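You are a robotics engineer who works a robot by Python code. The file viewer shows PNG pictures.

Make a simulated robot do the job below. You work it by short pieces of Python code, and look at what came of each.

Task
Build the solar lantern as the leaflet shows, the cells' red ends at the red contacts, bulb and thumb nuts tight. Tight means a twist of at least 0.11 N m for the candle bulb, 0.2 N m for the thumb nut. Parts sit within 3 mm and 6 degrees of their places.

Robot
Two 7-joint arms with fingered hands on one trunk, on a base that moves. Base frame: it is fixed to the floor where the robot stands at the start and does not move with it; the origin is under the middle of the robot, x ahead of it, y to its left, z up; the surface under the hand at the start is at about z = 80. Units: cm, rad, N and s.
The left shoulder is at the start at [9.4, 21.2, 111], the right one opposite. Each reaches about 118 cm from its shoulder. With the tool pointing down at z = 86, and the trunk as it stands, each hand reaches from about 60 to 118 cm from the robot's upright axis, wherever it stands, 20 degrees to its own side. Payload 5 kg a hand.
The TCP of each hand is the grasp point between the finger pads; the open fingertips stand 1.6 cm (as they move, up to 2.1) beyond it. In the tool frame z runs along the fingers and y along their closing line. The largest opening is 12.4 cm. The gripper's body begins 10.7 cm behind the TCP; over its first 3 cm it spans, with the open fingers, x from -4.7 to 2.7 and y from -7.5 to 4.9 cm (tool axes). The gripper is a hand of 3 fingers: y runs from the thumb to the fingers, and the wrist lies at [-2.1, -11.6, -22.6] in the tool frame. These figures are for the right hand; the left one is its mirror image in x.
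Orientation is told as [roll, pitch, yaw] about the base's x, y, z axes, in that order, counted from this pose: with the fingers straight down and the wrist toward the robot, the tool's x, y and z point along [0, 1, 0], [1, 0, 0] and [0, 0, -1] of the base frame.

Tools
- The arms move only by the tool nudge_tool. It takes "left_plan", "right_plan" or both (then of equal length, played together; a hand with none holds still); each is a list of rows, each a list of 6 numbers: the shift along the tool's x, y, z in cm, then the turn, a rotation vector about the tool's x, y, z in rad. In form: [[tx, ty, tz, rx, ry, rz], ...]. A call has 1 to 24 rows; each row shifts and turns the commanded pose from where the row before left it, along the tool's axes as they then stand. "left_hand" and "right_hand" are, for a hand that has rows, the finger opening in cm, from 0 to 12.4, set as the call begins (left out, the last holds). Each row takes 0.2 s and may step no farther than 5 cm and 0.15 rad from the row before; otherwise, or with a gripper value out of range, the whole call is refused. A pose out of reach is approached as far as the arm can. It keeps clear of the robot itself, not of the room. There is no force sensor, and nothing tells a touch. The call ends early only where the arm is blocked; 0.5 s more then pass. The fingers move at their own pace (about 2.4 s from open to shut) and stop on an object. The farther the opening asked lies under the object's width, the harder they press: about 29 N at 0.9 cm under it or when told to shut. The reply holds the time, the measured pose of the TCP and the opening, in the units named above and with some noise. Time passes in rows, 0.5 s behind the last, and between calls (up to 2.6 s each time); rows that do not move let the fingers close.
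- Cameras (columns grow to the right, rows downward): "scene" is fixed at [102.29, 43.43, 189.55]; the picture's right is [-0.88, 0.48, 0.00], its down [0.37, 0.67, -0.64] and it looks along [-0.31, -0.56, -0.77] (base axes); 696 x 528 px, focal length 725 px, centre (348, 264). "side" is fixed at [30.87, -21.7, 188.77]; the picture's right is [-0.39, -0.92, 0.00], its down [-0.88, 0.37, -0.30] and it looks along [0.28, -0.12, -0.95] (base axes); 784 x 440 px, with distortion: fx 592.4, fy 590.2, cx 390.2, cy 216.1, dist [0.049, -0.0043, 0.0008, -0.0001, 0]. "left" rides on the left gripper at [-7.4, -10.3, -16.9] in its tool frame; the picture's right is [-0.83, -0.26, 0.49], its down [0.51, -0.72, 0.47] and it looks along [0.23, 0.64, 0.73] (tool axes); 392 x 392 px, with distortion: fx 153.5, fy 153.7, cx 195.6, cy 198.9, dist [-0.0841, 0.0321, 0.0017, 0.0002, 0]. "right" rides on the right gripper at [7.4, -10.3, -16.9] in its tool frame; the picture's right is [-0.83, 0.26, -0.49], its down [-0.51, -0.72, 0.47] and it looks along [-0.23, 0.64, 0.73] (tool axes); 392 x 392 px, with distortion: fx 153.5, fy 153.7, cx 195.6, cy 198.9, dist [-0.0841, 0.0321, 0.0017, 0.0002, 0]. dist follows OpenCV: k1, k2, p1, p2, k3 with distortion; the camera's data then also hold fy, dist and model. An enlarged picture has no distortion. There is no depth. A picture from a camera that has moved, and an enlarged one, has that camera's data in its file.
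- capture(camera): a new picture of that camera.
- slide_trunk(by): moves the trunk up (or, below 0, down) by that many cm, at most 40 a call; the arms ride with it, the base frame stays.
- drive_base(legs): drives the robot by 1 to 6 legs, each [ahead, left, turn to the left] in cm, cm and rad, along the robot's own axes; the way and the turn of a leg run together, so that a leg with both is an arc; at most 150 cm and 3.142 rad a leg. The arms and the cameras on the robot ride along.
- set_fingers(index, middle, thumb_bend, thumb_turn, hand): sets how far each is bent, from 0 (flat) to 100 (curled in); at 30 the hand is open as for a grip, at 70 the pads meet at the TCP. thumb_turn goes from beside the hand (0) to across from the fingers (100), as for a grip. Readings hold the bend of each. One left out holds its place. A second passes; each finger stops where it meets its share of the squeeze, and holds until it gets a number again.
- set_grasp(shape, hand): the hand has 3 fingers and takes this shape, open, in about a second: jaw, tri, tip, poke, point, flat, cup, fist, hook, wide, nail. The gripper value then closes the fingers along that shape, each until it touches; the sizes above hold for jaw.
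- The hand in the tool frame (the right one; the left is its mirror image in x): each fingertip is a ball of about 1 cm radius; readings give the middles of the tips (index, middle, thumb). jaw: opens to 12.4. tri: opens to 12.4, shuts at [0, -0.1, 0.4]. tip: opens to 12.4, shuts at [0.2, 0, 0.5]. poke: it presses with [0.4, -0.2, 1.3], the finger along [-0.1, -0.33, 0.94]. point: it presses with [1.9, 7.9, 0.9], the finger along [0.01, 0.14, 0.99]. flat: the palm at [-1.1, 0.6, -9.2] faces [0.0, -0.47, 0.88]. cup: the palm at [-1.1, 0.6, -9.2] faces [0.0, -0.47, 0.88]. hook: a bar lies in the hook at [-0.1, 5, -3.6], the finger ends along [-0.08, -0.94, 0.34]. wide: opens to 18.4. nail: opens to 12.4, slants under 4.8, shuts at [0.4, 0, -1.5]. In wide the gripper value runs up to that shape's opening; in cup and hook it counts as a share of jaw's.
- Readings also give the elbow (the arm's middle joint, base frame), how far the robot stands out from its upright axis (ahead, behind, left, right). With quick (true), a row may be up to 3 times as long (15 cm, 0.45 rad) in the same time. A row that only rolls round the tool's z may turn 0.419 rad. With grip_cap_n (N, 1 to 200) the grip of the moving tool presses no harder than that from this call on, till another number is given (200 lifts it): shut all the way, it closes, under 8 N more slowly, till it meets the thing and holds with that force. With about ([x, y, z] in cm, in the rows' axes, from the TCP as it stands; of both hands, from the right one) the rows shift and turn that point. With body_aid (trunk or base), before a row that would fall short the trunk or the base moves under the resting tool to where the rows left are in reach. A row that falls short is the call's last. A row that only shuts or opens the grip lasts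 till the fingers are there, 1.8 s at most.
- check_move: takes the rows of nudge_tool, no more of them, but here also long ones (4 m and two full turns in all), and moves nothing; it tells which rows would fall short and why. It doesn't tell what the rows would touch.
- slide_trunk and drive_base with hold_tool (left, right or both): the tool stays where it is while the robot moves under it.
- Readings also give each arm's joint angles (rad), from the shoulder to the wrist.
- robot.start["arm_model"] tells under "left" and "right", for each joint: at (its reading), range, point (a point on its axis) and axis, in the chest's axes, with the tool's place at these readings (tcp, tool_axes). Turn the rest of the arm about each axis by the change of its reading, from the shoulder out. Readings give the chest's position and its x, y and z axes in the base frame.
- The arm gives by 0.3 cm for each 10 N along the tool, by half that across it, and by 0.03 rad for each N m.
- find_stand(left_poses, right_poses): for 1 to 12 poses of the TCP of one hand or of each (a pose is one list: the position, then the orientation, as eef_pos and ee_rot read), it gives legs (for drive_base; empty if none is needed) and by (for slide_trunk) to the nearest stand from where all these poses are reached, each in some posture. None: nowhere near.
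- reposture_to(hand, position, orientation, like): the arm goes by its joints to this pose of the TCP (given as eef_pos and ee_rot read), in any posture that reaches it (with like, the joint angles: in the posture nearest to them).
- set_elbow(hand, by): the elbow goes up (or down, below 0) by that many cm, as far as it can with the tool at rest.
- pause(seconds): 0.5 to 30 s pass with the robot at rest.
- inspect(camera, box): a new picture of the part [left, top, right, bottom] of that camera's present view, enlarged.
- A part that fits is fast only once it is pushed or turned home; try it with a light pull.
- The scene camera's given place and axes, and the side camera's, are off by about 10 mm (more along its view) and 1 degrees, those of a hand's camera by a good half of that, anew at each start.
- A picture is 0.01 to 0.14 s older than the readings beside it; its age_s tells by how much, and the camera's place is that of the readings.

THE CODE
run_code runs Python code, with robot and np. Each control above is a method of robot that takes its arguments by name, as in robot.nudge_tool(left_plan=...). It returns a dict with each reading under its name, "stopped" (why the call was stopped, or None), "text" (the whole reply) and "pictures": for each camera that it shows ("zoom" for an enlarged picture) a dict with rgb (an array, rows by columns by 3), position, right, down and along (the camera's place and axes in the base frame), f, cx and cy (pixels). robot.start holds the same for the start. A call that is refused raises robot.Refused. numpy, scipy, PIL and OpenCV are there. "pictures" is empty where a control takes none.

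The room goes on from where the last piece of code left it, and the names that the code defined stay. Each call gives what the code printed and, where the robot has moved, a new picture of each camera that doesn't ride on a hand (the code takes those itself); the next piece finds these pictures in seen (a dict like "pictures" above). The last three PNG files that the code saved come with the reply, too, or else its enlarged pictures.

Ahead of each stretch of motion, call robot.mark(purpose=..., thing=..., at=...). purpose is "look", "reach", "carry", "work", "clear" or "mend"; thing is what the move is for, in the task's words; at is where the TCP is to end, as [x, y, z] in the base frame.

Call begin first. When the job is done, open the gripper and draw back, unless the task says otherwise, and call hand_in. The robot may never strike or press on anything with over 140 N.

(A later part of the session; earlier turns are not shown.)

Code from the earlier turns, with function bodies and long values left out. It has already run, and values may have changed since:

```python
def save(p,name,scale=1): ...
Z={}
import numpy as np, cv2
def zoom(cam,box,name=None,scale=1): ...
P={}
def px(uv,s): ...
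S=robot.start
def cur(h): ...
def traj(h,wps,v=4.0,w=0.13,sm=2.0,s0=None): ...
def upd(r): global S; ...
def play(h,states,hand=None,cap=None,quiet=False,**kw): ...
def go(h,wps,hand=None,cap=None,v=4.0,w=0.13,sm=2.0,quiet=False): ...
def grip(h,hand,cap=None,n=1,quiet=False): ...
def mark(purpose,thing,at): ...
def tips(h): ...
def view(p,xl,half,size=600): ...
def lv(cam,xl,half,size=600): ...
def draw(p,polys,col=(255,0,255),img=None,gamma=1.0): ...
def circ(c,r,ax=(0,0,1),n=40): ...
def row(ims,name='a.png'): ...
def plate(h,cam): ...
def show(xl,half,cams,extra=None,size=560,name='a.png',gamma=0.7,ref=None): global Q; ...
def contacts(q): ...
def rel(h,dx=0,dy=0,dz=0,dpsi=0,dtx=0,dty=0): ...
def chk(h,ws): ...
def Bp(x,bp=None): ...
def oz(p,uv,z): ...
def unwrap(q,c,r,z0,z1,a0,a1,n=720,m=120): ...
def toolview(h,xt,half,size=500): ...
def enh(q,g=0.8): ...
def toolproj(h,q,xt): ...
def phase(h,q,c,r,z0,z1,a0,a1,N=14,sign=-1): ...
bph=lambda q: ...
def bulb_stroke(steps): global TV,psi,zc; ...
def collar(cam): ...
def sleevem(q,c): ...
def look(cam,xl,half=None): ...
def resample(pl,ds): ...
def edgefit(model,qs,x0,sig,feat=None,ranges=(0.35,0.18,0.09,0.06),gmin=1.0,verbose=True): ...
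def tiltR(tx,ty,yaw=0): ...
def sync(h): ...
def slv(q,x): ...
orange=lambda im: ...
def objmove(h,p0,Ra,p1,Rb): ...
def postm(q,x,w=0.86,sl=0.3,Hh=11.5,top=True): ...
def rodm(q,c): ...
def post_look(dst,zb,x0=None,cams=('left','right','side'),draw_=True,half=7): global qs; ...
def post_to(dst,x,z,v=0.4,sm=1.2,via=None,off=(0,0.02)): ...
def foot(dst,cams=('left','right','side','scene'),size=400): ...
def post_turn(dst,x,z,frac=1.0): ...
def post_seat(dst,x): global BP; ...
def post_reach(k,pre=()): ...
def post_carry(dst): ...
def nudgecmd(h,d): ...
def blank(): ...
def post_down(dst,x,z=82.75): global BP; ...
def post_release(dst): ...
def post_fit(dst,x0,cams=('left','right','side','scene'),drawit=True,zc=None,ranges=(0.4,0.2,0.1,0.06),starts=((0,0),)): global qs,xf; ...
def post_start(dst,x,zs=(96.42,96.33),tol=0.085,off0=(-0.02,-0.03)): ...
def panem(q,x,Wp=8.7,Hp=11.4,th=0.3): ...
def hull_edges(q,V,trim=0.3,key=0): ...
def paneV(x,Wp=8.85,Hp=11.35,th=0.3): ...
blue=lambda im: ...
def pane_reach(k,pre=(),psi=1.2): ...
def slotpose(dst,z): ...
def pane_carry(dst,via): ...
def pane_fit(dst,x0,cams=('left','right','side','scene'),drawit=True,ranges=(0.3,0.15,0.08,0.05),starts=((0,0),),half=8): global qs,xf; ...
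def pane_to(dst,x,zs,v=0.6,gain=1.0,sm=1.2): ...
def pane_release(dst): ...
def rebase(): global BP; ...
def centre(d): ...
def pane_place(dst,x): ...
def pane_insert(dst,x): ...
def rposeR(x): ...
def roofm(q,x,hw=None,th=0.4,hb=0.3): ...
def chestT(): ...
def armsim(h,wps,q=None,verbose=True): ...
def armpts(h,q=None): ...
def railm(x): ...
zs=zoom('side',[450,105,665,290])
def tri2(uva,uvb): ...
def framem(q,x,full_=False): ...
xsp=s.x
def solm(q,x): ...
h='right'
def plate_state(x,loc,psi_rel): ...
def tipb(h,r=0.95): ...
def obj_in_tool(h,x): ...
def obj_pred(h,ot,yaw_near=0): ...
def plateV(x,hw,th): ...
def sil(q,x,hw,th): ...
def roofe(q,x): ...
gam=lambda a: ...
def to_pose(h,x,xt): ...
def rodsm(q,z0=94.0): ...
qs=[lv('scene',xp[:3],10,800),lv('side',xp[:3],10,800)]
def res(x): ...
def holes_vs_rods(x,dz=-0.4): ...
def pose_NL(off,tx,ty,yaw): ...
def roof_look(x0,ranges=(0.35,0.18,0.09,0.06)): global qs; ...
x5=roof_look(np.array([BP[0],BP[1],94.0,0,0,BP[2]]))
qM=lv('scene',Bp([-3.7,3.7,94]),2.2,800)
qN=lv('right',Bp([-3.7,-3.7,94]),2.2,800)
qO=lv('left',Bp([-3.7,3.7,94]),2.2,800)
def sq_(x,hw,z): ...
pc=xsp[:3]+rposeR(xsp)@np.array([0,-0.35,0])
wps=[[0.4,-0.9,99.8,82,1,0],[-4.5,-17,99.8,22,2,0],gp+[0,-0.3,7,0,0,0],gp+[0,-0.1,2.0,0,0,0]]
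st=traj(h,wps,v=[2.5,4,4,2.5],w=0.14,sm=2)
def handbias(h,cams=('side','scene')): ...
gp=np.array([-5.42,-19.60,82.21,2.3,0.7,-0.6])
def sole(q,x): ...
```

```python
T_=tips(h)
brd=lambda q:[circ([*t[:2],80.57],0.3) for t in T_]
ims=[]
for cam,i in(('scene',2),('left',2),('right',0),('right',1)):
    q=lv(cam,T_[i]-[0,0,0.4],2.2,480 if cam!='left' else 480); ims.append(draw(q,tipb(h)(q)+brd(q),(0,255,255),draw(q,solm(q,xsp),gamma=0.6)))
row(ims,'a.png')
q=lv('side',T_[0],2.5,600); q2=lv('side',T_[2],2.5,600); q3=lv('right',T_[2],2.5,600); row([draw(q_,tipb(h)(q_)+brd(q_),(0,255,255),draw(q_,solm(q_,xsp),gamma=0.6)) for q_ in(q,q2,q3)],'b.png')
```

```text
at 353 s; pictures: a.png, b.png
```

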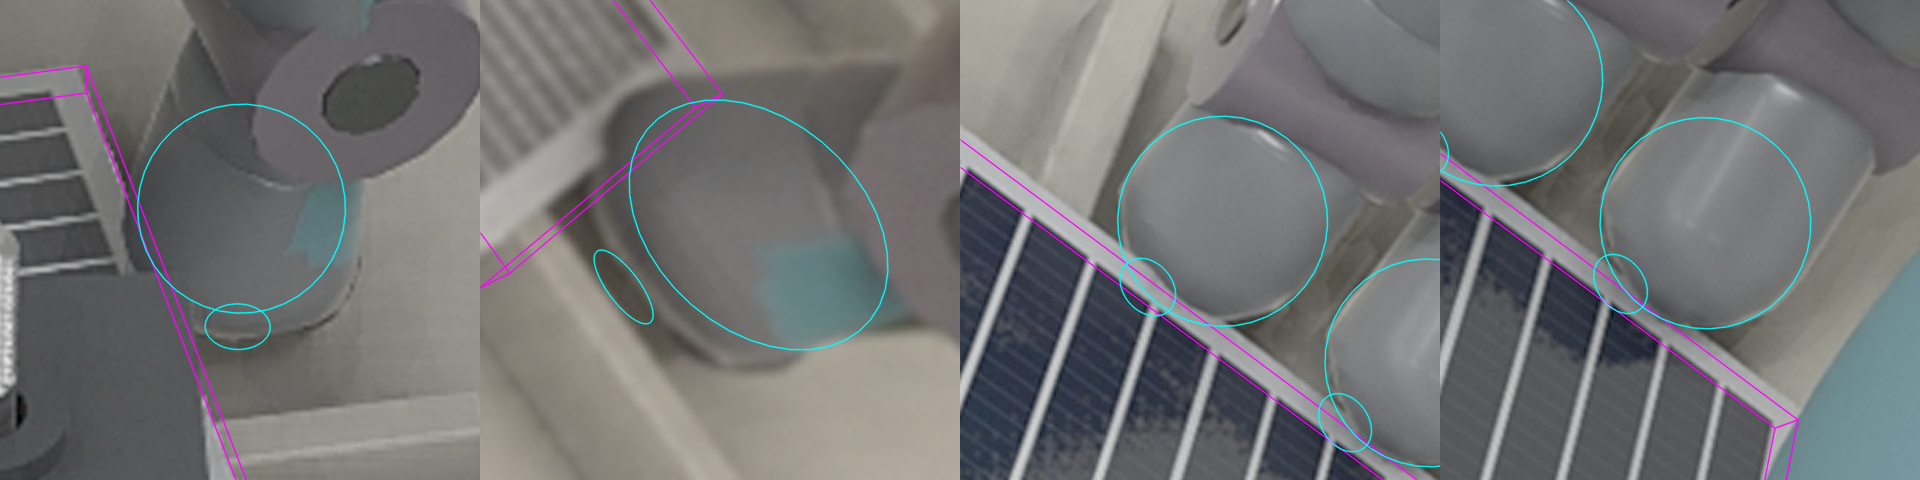

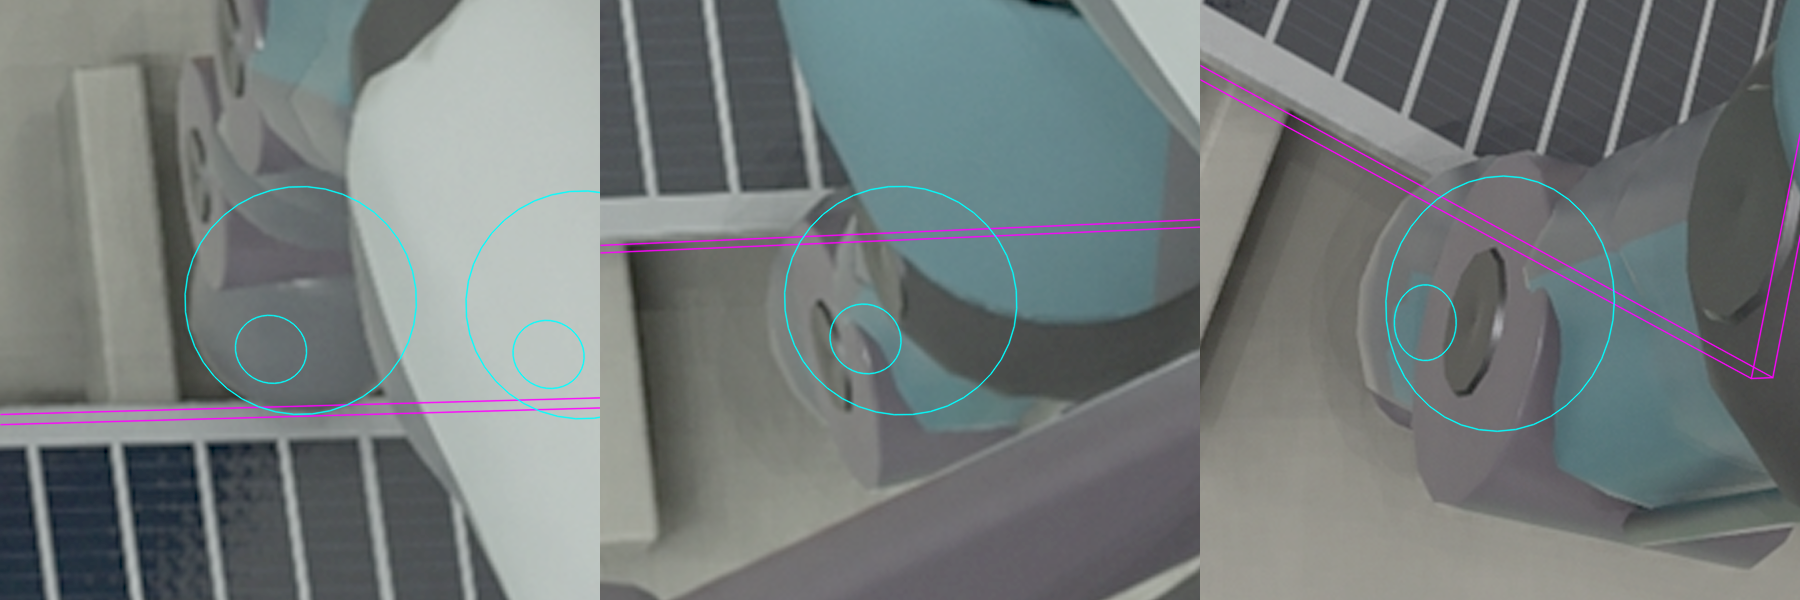

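```python
def sol_look(x0,cams=('scene','side','right'),ranges=(0.35,0.18,0.09,0.06),name='a.png',fitc=None):
    global qs
    qs=[lv(c,x0[:3],6,620) for c in cams]
    x=edgefit(solf,[q for q in qs if q['cam'] in(fitc or cams)],x0,[.3,.3,.4,5,4,2],feat=gam,ranges=ranges); print(((tips(h)-x[:3])@rposeR(x)).round(2))
    row([draw(q,solf(q,x),gamma=0.6) for q in qs],name); return x
def solf(q,x): return sole(q,x)+[sq_(np.array(x),SI,0)]
qq=zs; SI=3.6
x0=edgefit(lambda q,x:[sq_(xsp,x[0],0)],[view(zs,xsp[:3],6,700)],[3.6],[0.3],ranges=(0.15,0.08)); SI=x0[0]
xs0=sol_look(xsp[:6]+[0.08,0,0,0,0,0],name='b.png')
PT=obj_in_tool(h,xs0)
mark('carry','solar panel',Bp([0,0,95]))
go(h,[rel(h,dz=1.2)],v=0.5,sm=1.5); print(S['right_fingertips'])
xp=obj_pred(h,PT); print(xp.round(2)); xs1=sol_look(xp)
```

```text
fit [3.65] inl 85 / 115
fit [ -5.42 -19.12  81.56  13.64   0.57   2.11] inl 263 / 696
[[ 4.79  0.49  0.3 ]
 [ 4.56 -1.77  0.87]
 [-4.74 -0.39  0.6 ]]
right t 353.9 at [ -5.37 -19.61  83.41   2.4    0.85  -0.6 ] err [ 0.05 -0.01 -0.    0.1   0.15 -0.  ] w 6.35 bend [49.0, 49.0, 50.0, 100.0] stop None
[[0.88, 4.17, 0.51], [-1.47, 4.21, 0.49], [-0.02, -4.26, 0.35]]
[ -5.35 -19.12  82.53  13.61   0.58   2.12]
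fit [ -5.34 -18.92  82.39  15.53   1.77   1.56] inl 248 / 696
[[ 4.1   0.41  0.58]
 [ 4.16 -1.86  1.19]
 [-4.32 -0.59  0.71]]
at 354 s; pictures: scene, side, b.png, a.png
```

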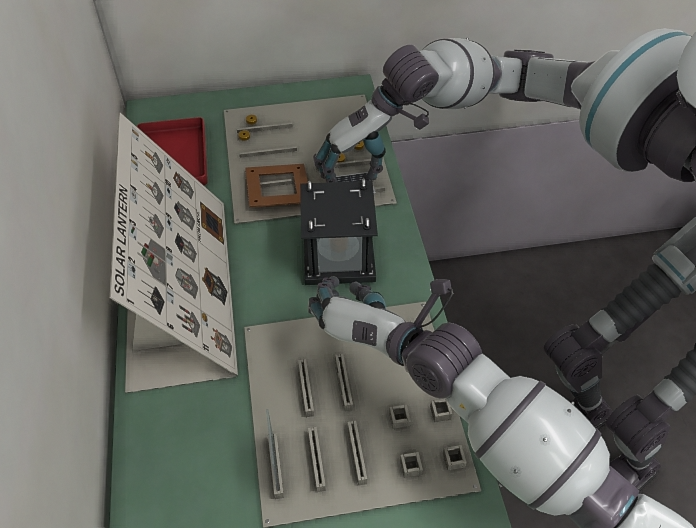

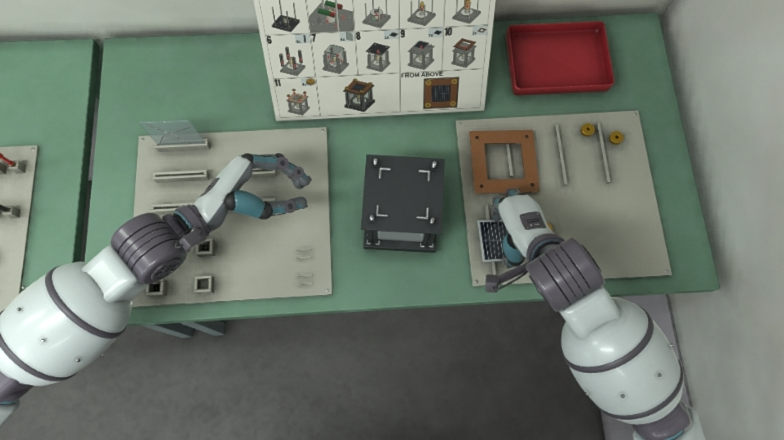

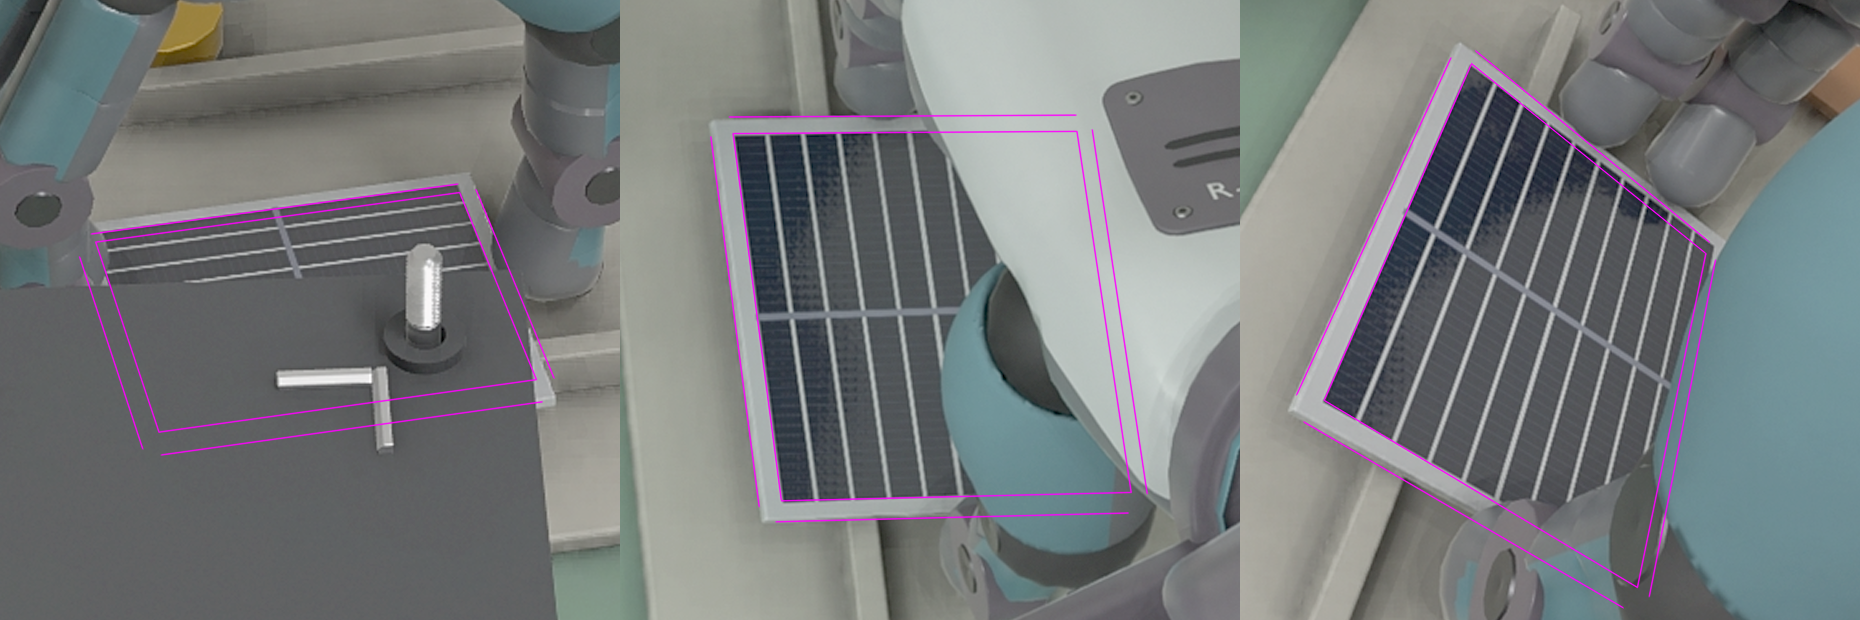

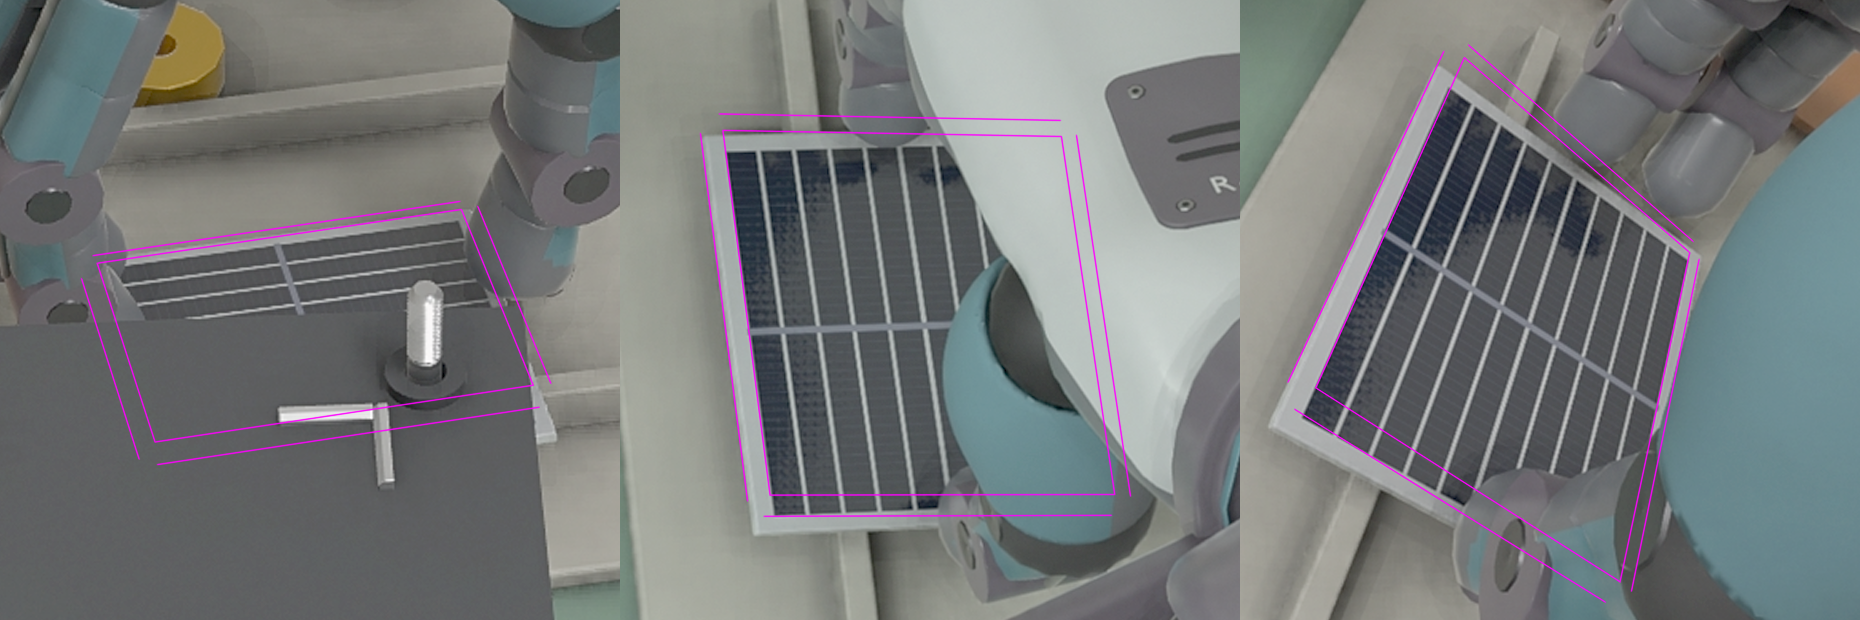

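```python
xs0=np.array([-5.40,-19.1,81.57,10.3,0.08,2.2])
qs=[lv('side',xs0[:3],6,620),lv('scene',xs0[:3],6,620)]
xx=edgefit(lambda q,x:solf(q,np.array([x[0],x[1],81.57,10.3,0.08,x[2]])),qs,[-5.40,-19.1,2.2],[.2,.2,2],feat=gam,ranges=(0.15,0.08,0.06)); xs0[[0,1,5]]=xx
mark('mend','solar panel',[*xs0[:2]+[0,0.4],82.1])
upd(robot.set_grasp(shape='tip',hand='right')); print(S['right_fingertips'],S['right_width'],S['right_bend'])
pc=xs0[:3]+rposeR(xs0)@np.array([0,0.35,0]); print(pc)
gp=np.array([pc[0],pc[1]-0.12,82.9,xs0[5]-1.6,0,-0.6])
go(h,[gp],hand=9.0,v=0.5,w=0.03,sm=1.5); print(S['right_fingertips']); print(tips(h).round(2))
show(xs0[:3]+[0,0,0.5],7,['scene','side','right'],extra=lambda q:solm(q,xs0),ref=tipb(h),size=620)
```

```text
fit [ -5.41 -19.12   2.37] inl 141 / 464
[[0.04, 6.95, 0.37], [-1.24, -0.42, -5.23], [0.11, -6.97, 0.34]] 10.99 [32.0, 91.0, 34.0, 97.0]
[ -5.422 -18.773  81.633]
right t 356.1 at [ -5.38 -18.9   83.07   0.71  -0.22  -0.47] err [ 0.04 -0.01  0.17 -0.06 -0.22  0.13] w 8.91 bend [40.0, 93.0, 42.0, 99.0] stop None
[[0.0, 5.38, 0.52], [-1.26, -0.4, -5.68], [-0.03, -5.6, 0.27]]
[[  0.01 -18.84  82.59]
 [ -5.81 -20.14  88.75]
 [-10.98 -19.    82.75]]
at 356 s; pictures: scene, side, a.png
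```

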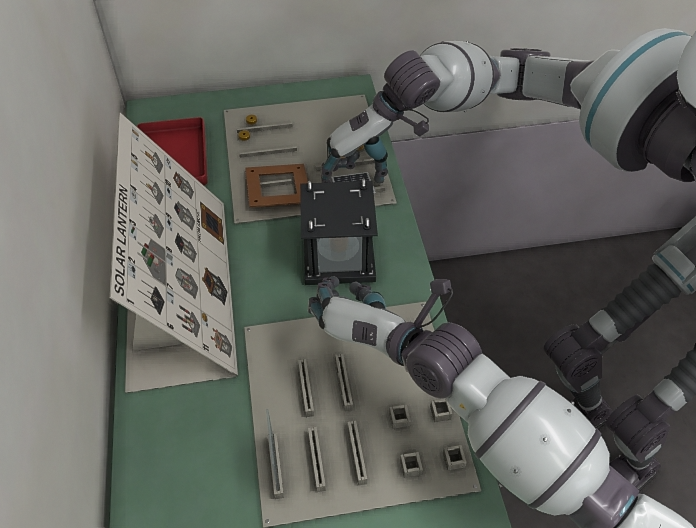

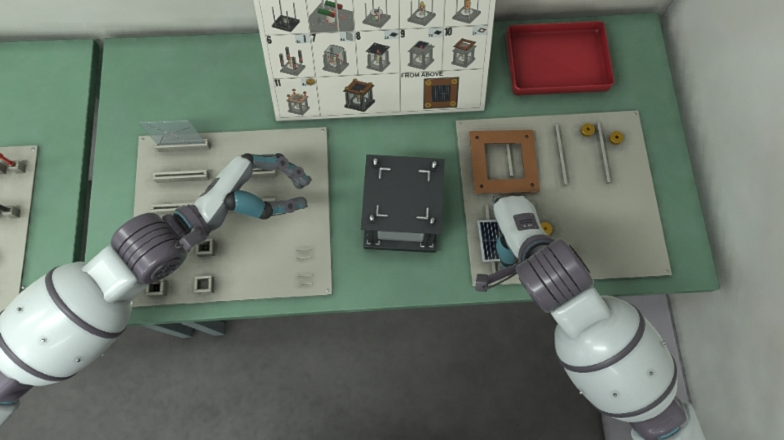

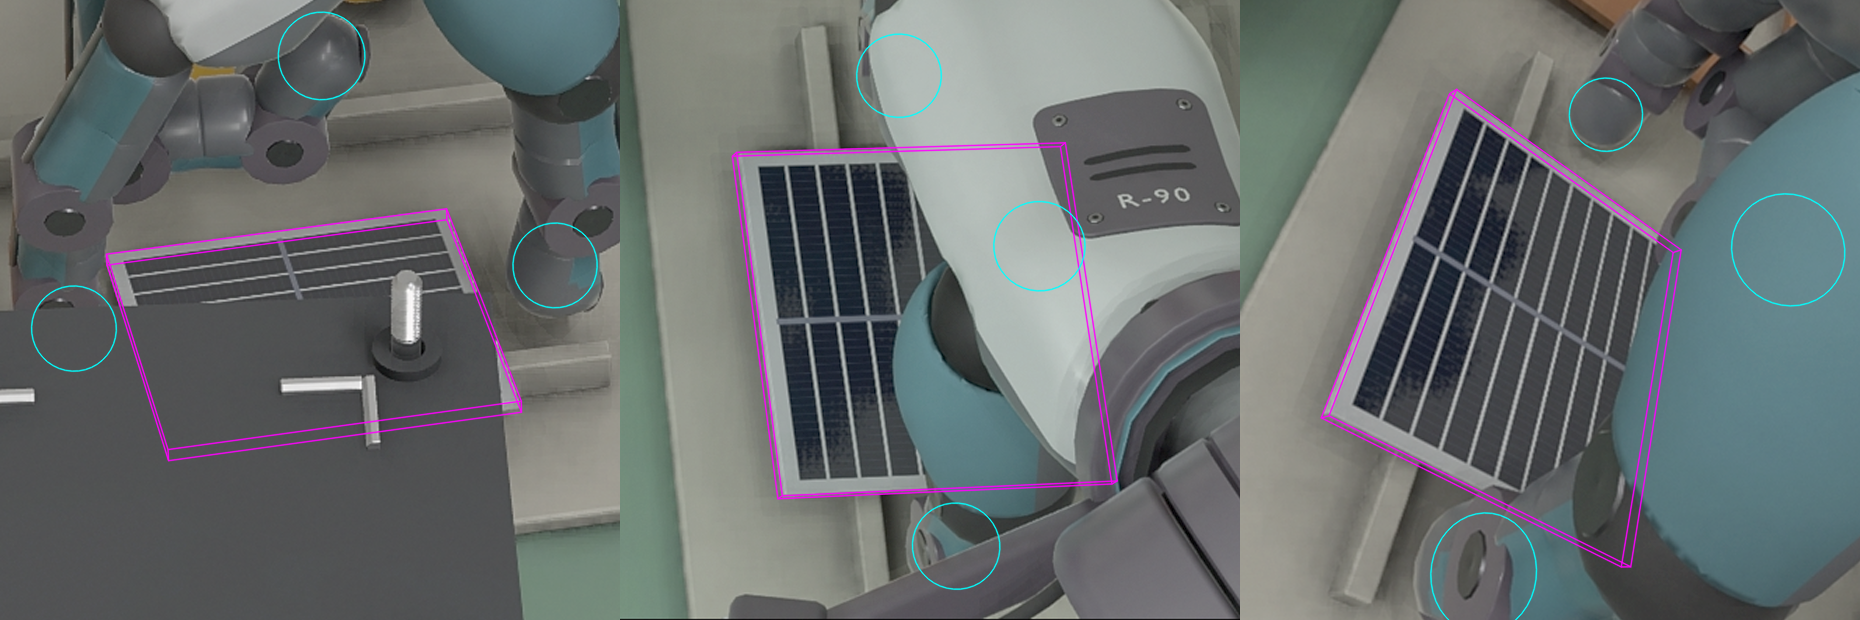

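```python
gp=np.array([-5.40,-18.61,81.82,1.4,0,-0.5])
go(h,[gp],v=0.5,w=0.03,sm=1.5); print(tips(h).round(2))
grip(h,6.5,cap=8); print(S['right_fingertips']); print(((tips(h)-xs0[:3])@rposeR(xs0)).round(2))
show(xs0[:3]+[0,0,0.3],7,['scene','side','right'],extra=lambda q:solm(q,xs0),ref=tipb(h),size=620,name='b.png')
PT=obj_in_tool(h,xs0)
mark('carry','solar panel',Bp([0,0,95]))
go(h,[rel(h,dz=1.5)],v=0.5,sm=1.5); print(S['right_fingertips'])
xp=obj_pred(h,PT); print(xp.round(2))
show(xp[:3],7,['scene','side','right'],extra=lambda q:solm(q,xp),ref=tipb(h),size=620)
```

```text
right t 357.2 at [ -5.46 -18.61  82.07   1.29  -0.16  -0.41] err [-0.06 -0.    0.25 -0.11 -0.16  0.09] w 8.88 bend [40.0, 93.0, 42.0, 99.0] stop None
[[ -0.08 -18.49  81.59]
 [ -5.88 -19.87  87.75]
 [-11.06 -18.77  81.76]]
right t 357.9 at [ -5.48 -18.58  82.12   1.37  -0.15  -0.43] err [-0.08  0.03  0.3  -0.03 -0.15  0.07] w 7.5 bend [45.0, 93.0, 45.0, 99.0] stop None
[[0.04, 4.69, 0.54], [-1.26, -0.4, -5.68], [-0.07, -4.99, 0.32]]
[[ 4.65  0.49 -0.07]
 [-0.47  0.43  6.26]
 [-5.03  0.58  0.12]]
right t 359.4 at [ -5.46 -18.6   83.45   1.29  -0.17  -0.35] err [-0.06  0.01  0.13 -0.11 -0.17  0.15] w 5.52 bend [52.0, 100.0, 52.0, 100.0] stop None
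[[0.02, 3.74, 0.45], [-1.37, -0.41, -6.92], [-0.03, -3.8, 0.41]]
[ -5.39 -19.13  82.91  10.28   0.13   2.28]
at 360 s; pictures: scene, side, b.png, a.png
```

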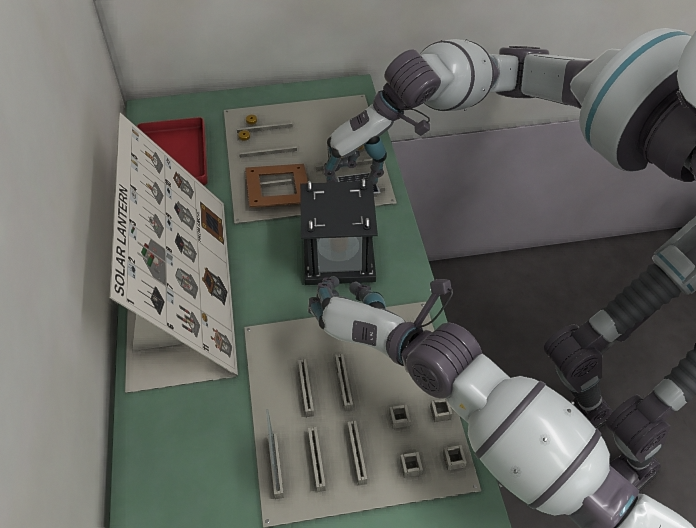

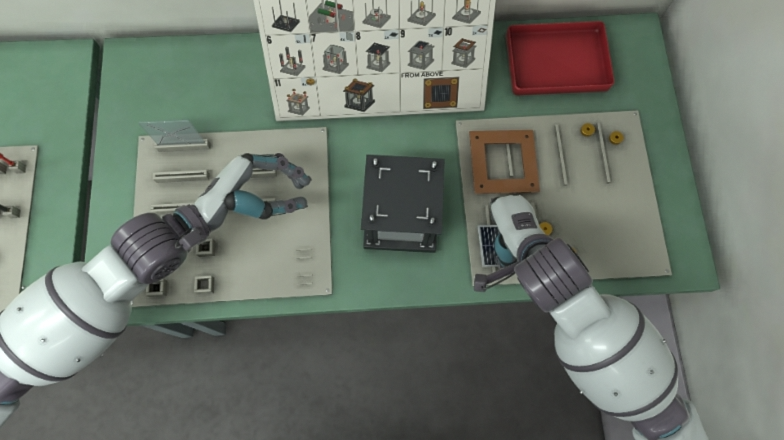

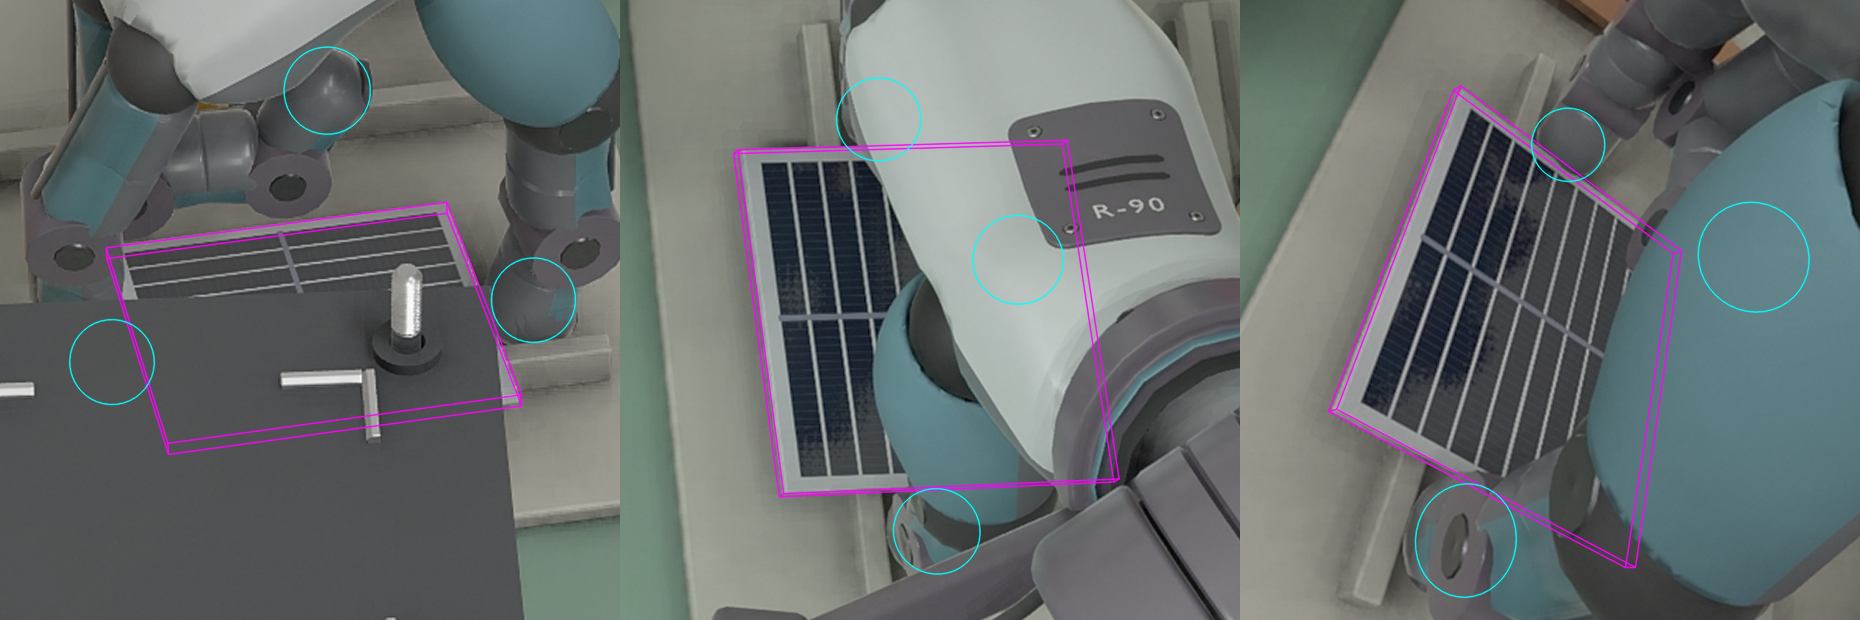

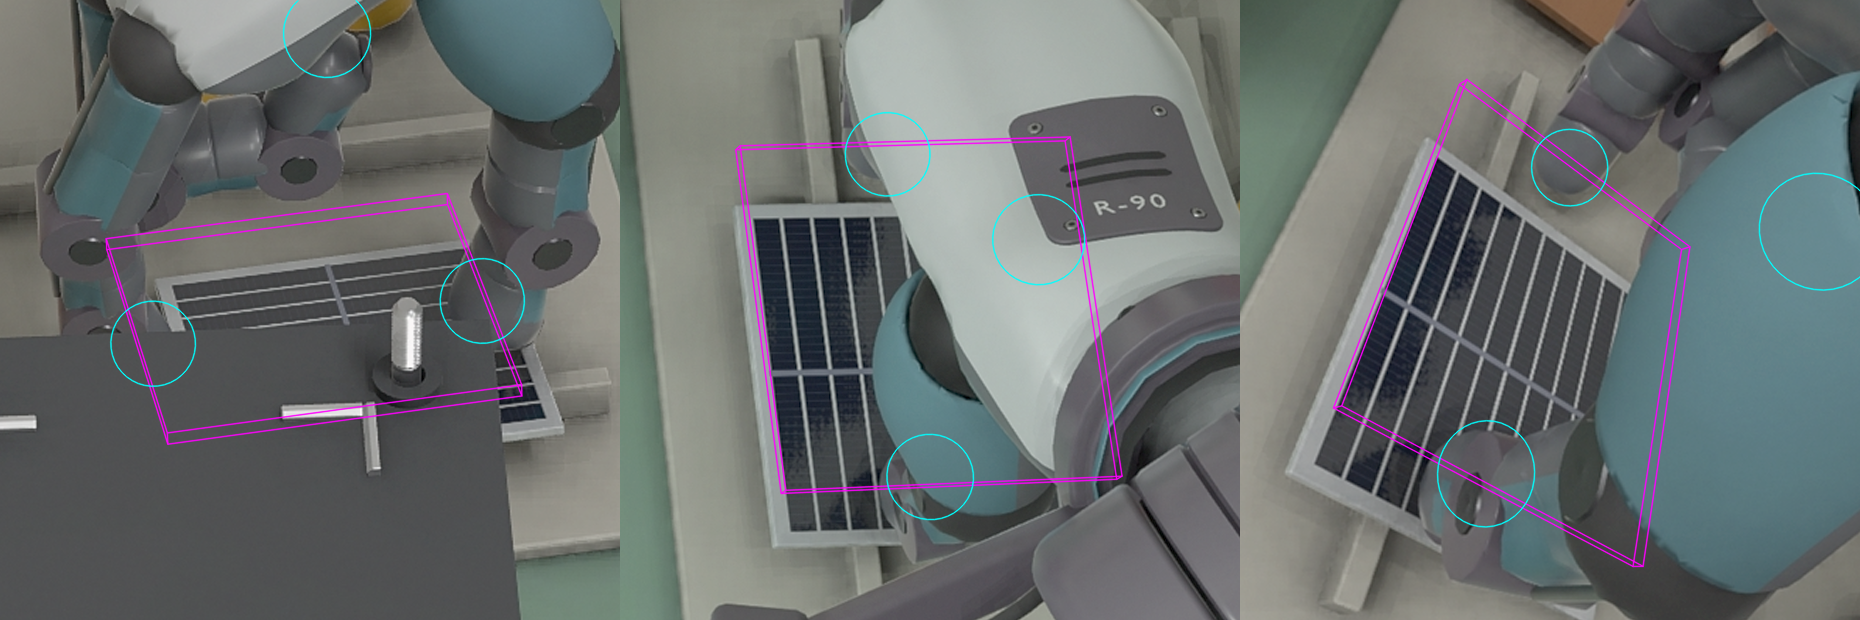

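```python
qs=[lv('side',xs0[:3]-[1,0,0],6,620),lv('scene',xs0[:3]-[1,0,0],6,620)]
xx=edgefit(lambda q,x:solf(q,np.array([x[0],x[1],81.57,10.3,0.08,x[2]])),qs,[-6.42,-19.15,2.2],[.3,.2,2],feat=gam,ranges=(0.25,0.15,0.08,0.06)); xs0[[0,1,5]]=xx
row([draw(q,solf(q,xs0),gamma=0.6) for q in qs+[lv('right',xs0[:3],6,620)]],'a.png')
upd_t=tips(h); ims=[]
for cam in('scene','left'):
    q=lv(cam,upd_t[2]+[0,0,1.0],3.5,800); ims.append(draw(q,tipb(h)(q)+[[upd_t[2]+[0,0,-2],upd_t[2]+[0,0,3]],[upd_t[2]+[-2,0,0],upd_t[2]+[2,0,0]]],(0,255,255),gamma=0.6))
row(ims,'b.png')
print('board near edge',oz(zs,px(np.array([386,865.]),2),80.57).round(2),oz(zs,px(np.array([1100,825.]),2),80.57).round(2))
```

```text
fit [ -6.43 -19.11   1.67] inl 184 / 464
board near edge [-13.66 -13.44  80.57] [-13.29 -41.47  80.57]
at 360 s; pictures: a.png, b.png
```

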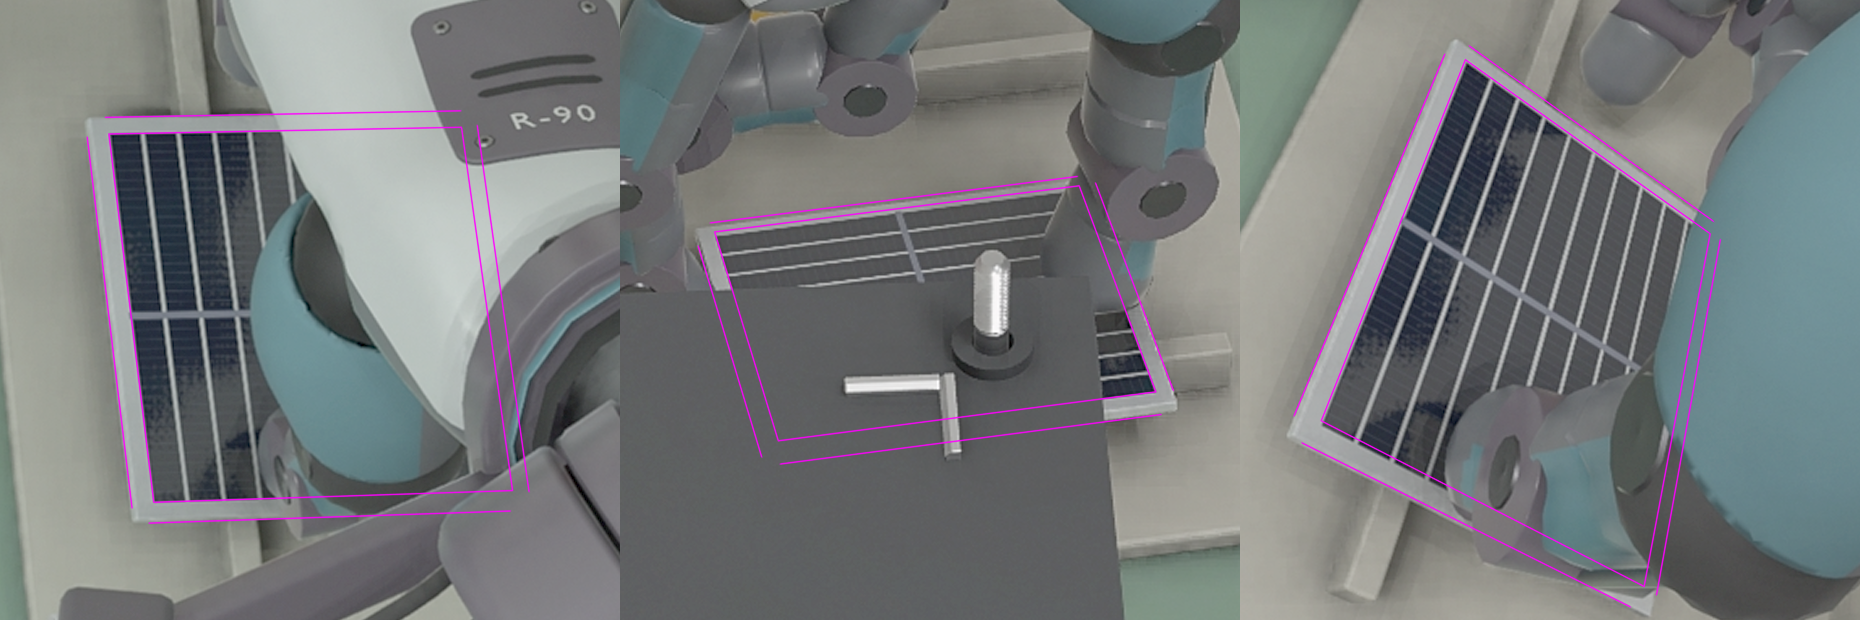

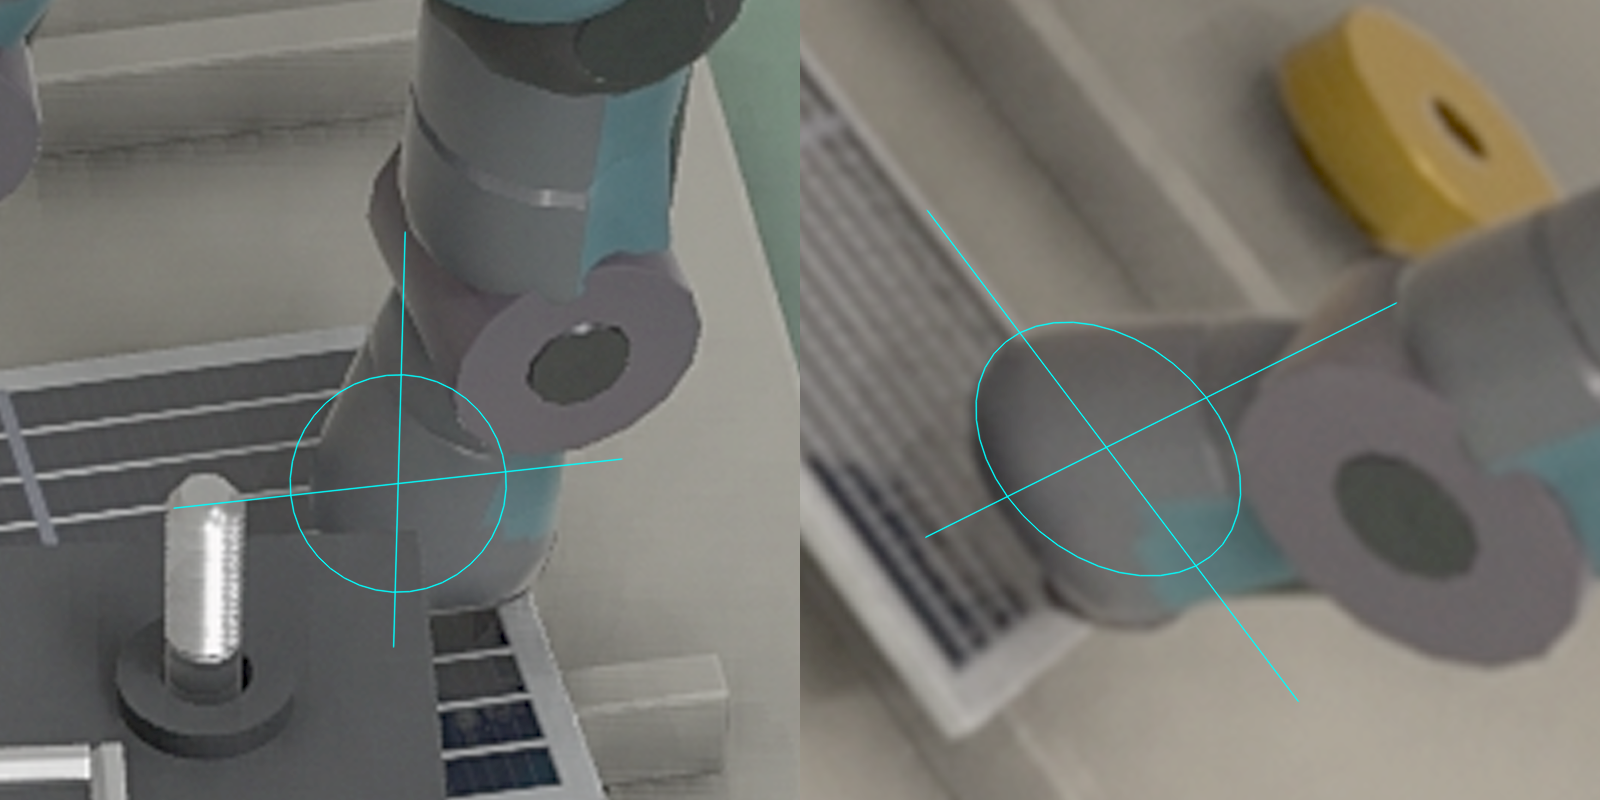

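```python
pc=xs0[:3]+rposeR(xs0)@np.array([0,0.55,0]); print(pc)
gp=np.array([pc[0]+0.12,-18.60,81.72,0.9,0,-0.7])
mark('mend','solar panel',gp)
s0_=cur(h); mid=np.array([gp[0],gp[1],83.35,*gp[3:]])
st=[s0_+(mid-s0_)*t for t in(0.2,0.6,1.0)]+list(traj(h,[gp],v=0.6,w=0.03,sm=1.5,s0=mid))
play(h,st,hand=8.9); print(tips(h).round(2))
Tq=tips(h)[2]; A0=lv('scene',Tq+[0,0,1.5],3.5,640); A0l=lv('left',Tq+[0,0,1.5],3.5,640)
grip(h,0,cap=3); print(S['right_fingertips']); print(((tips(h)-xs0[:3])@rposeR(xs0)).round(2))
grip(h,None,n=3); print(S['right_fingertips']); print(((tips(h)-xs0[:3])@rposeR(xs0)).round(2))
A1=lv('scene',Tq+[0,0,1.5],3.5,640); A1l=lv('left',Tq+[0,0,1.5],3.5,640)
row([draw(q,[],gamma=0.6) for q in(A0,A1)],'b.png'); row([draw(q,[],gamma=0.6) for q in(A0l,A1l)],'c.png')
show(xs0[:3]+[0,0,0.3],7,['scene','side','right'],extra=lambda q:solm(q,xs0),ref=tipb(h),size=620,name='a.png')
```

```text
[ -6.448 -18.567  81.668]
right t 361.6 at [ -6.41 -18.6   82.14   0.78  -0.15  -0.31] err [-0.08 -0.    0.42 -0.12 -0.15  0.39] w 8.81 bend [41.0, 93.0, 42.0, 99.0] stop None
[[ -1.   -18.53  81.69]
 [ -6.82 -19.87  87.88]
 [-11.88 -18.68  81.73]]
right t 362.4 at [ -6.43 -18.57  82.13   0.86  -0.16  -0.42] err [-0.1   0.03  0.41 -0.04 -0.16  0.28] w 7.96 bend [44.0, 93.0, 44.0, 99.0] stop None
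[[0.01, 4.92, 0.49], [-1.28, -0.4, -5.74], [0.02, -5.15, 0.27]]
[[ 4.94  0.49 -0.  ]
 [-0.42  0.42  6.33]
 [-5.13  0.67  0.15]]
right t 363.1 at [ -6.41 -18.59  82.13   0.79  -0.16  -0.53] err [-0.09  0.01  0.41 -0.11 -0.16  0.17] w 7.43 bend [46.0, 96.0, 46.0, 100.0] stop None
[[-0.02, 4.71, 0.56], [-1.34, -0.4, -6.2], [0.01, -5.1, 0.27]]
[[ 4.75  0.43 -0.06]
 [-0.42  0.43  6.79]
 [-5.06  0.64  0.15]]
at 363 s; pictures: scene, side, b.png, c.png, a.png
```

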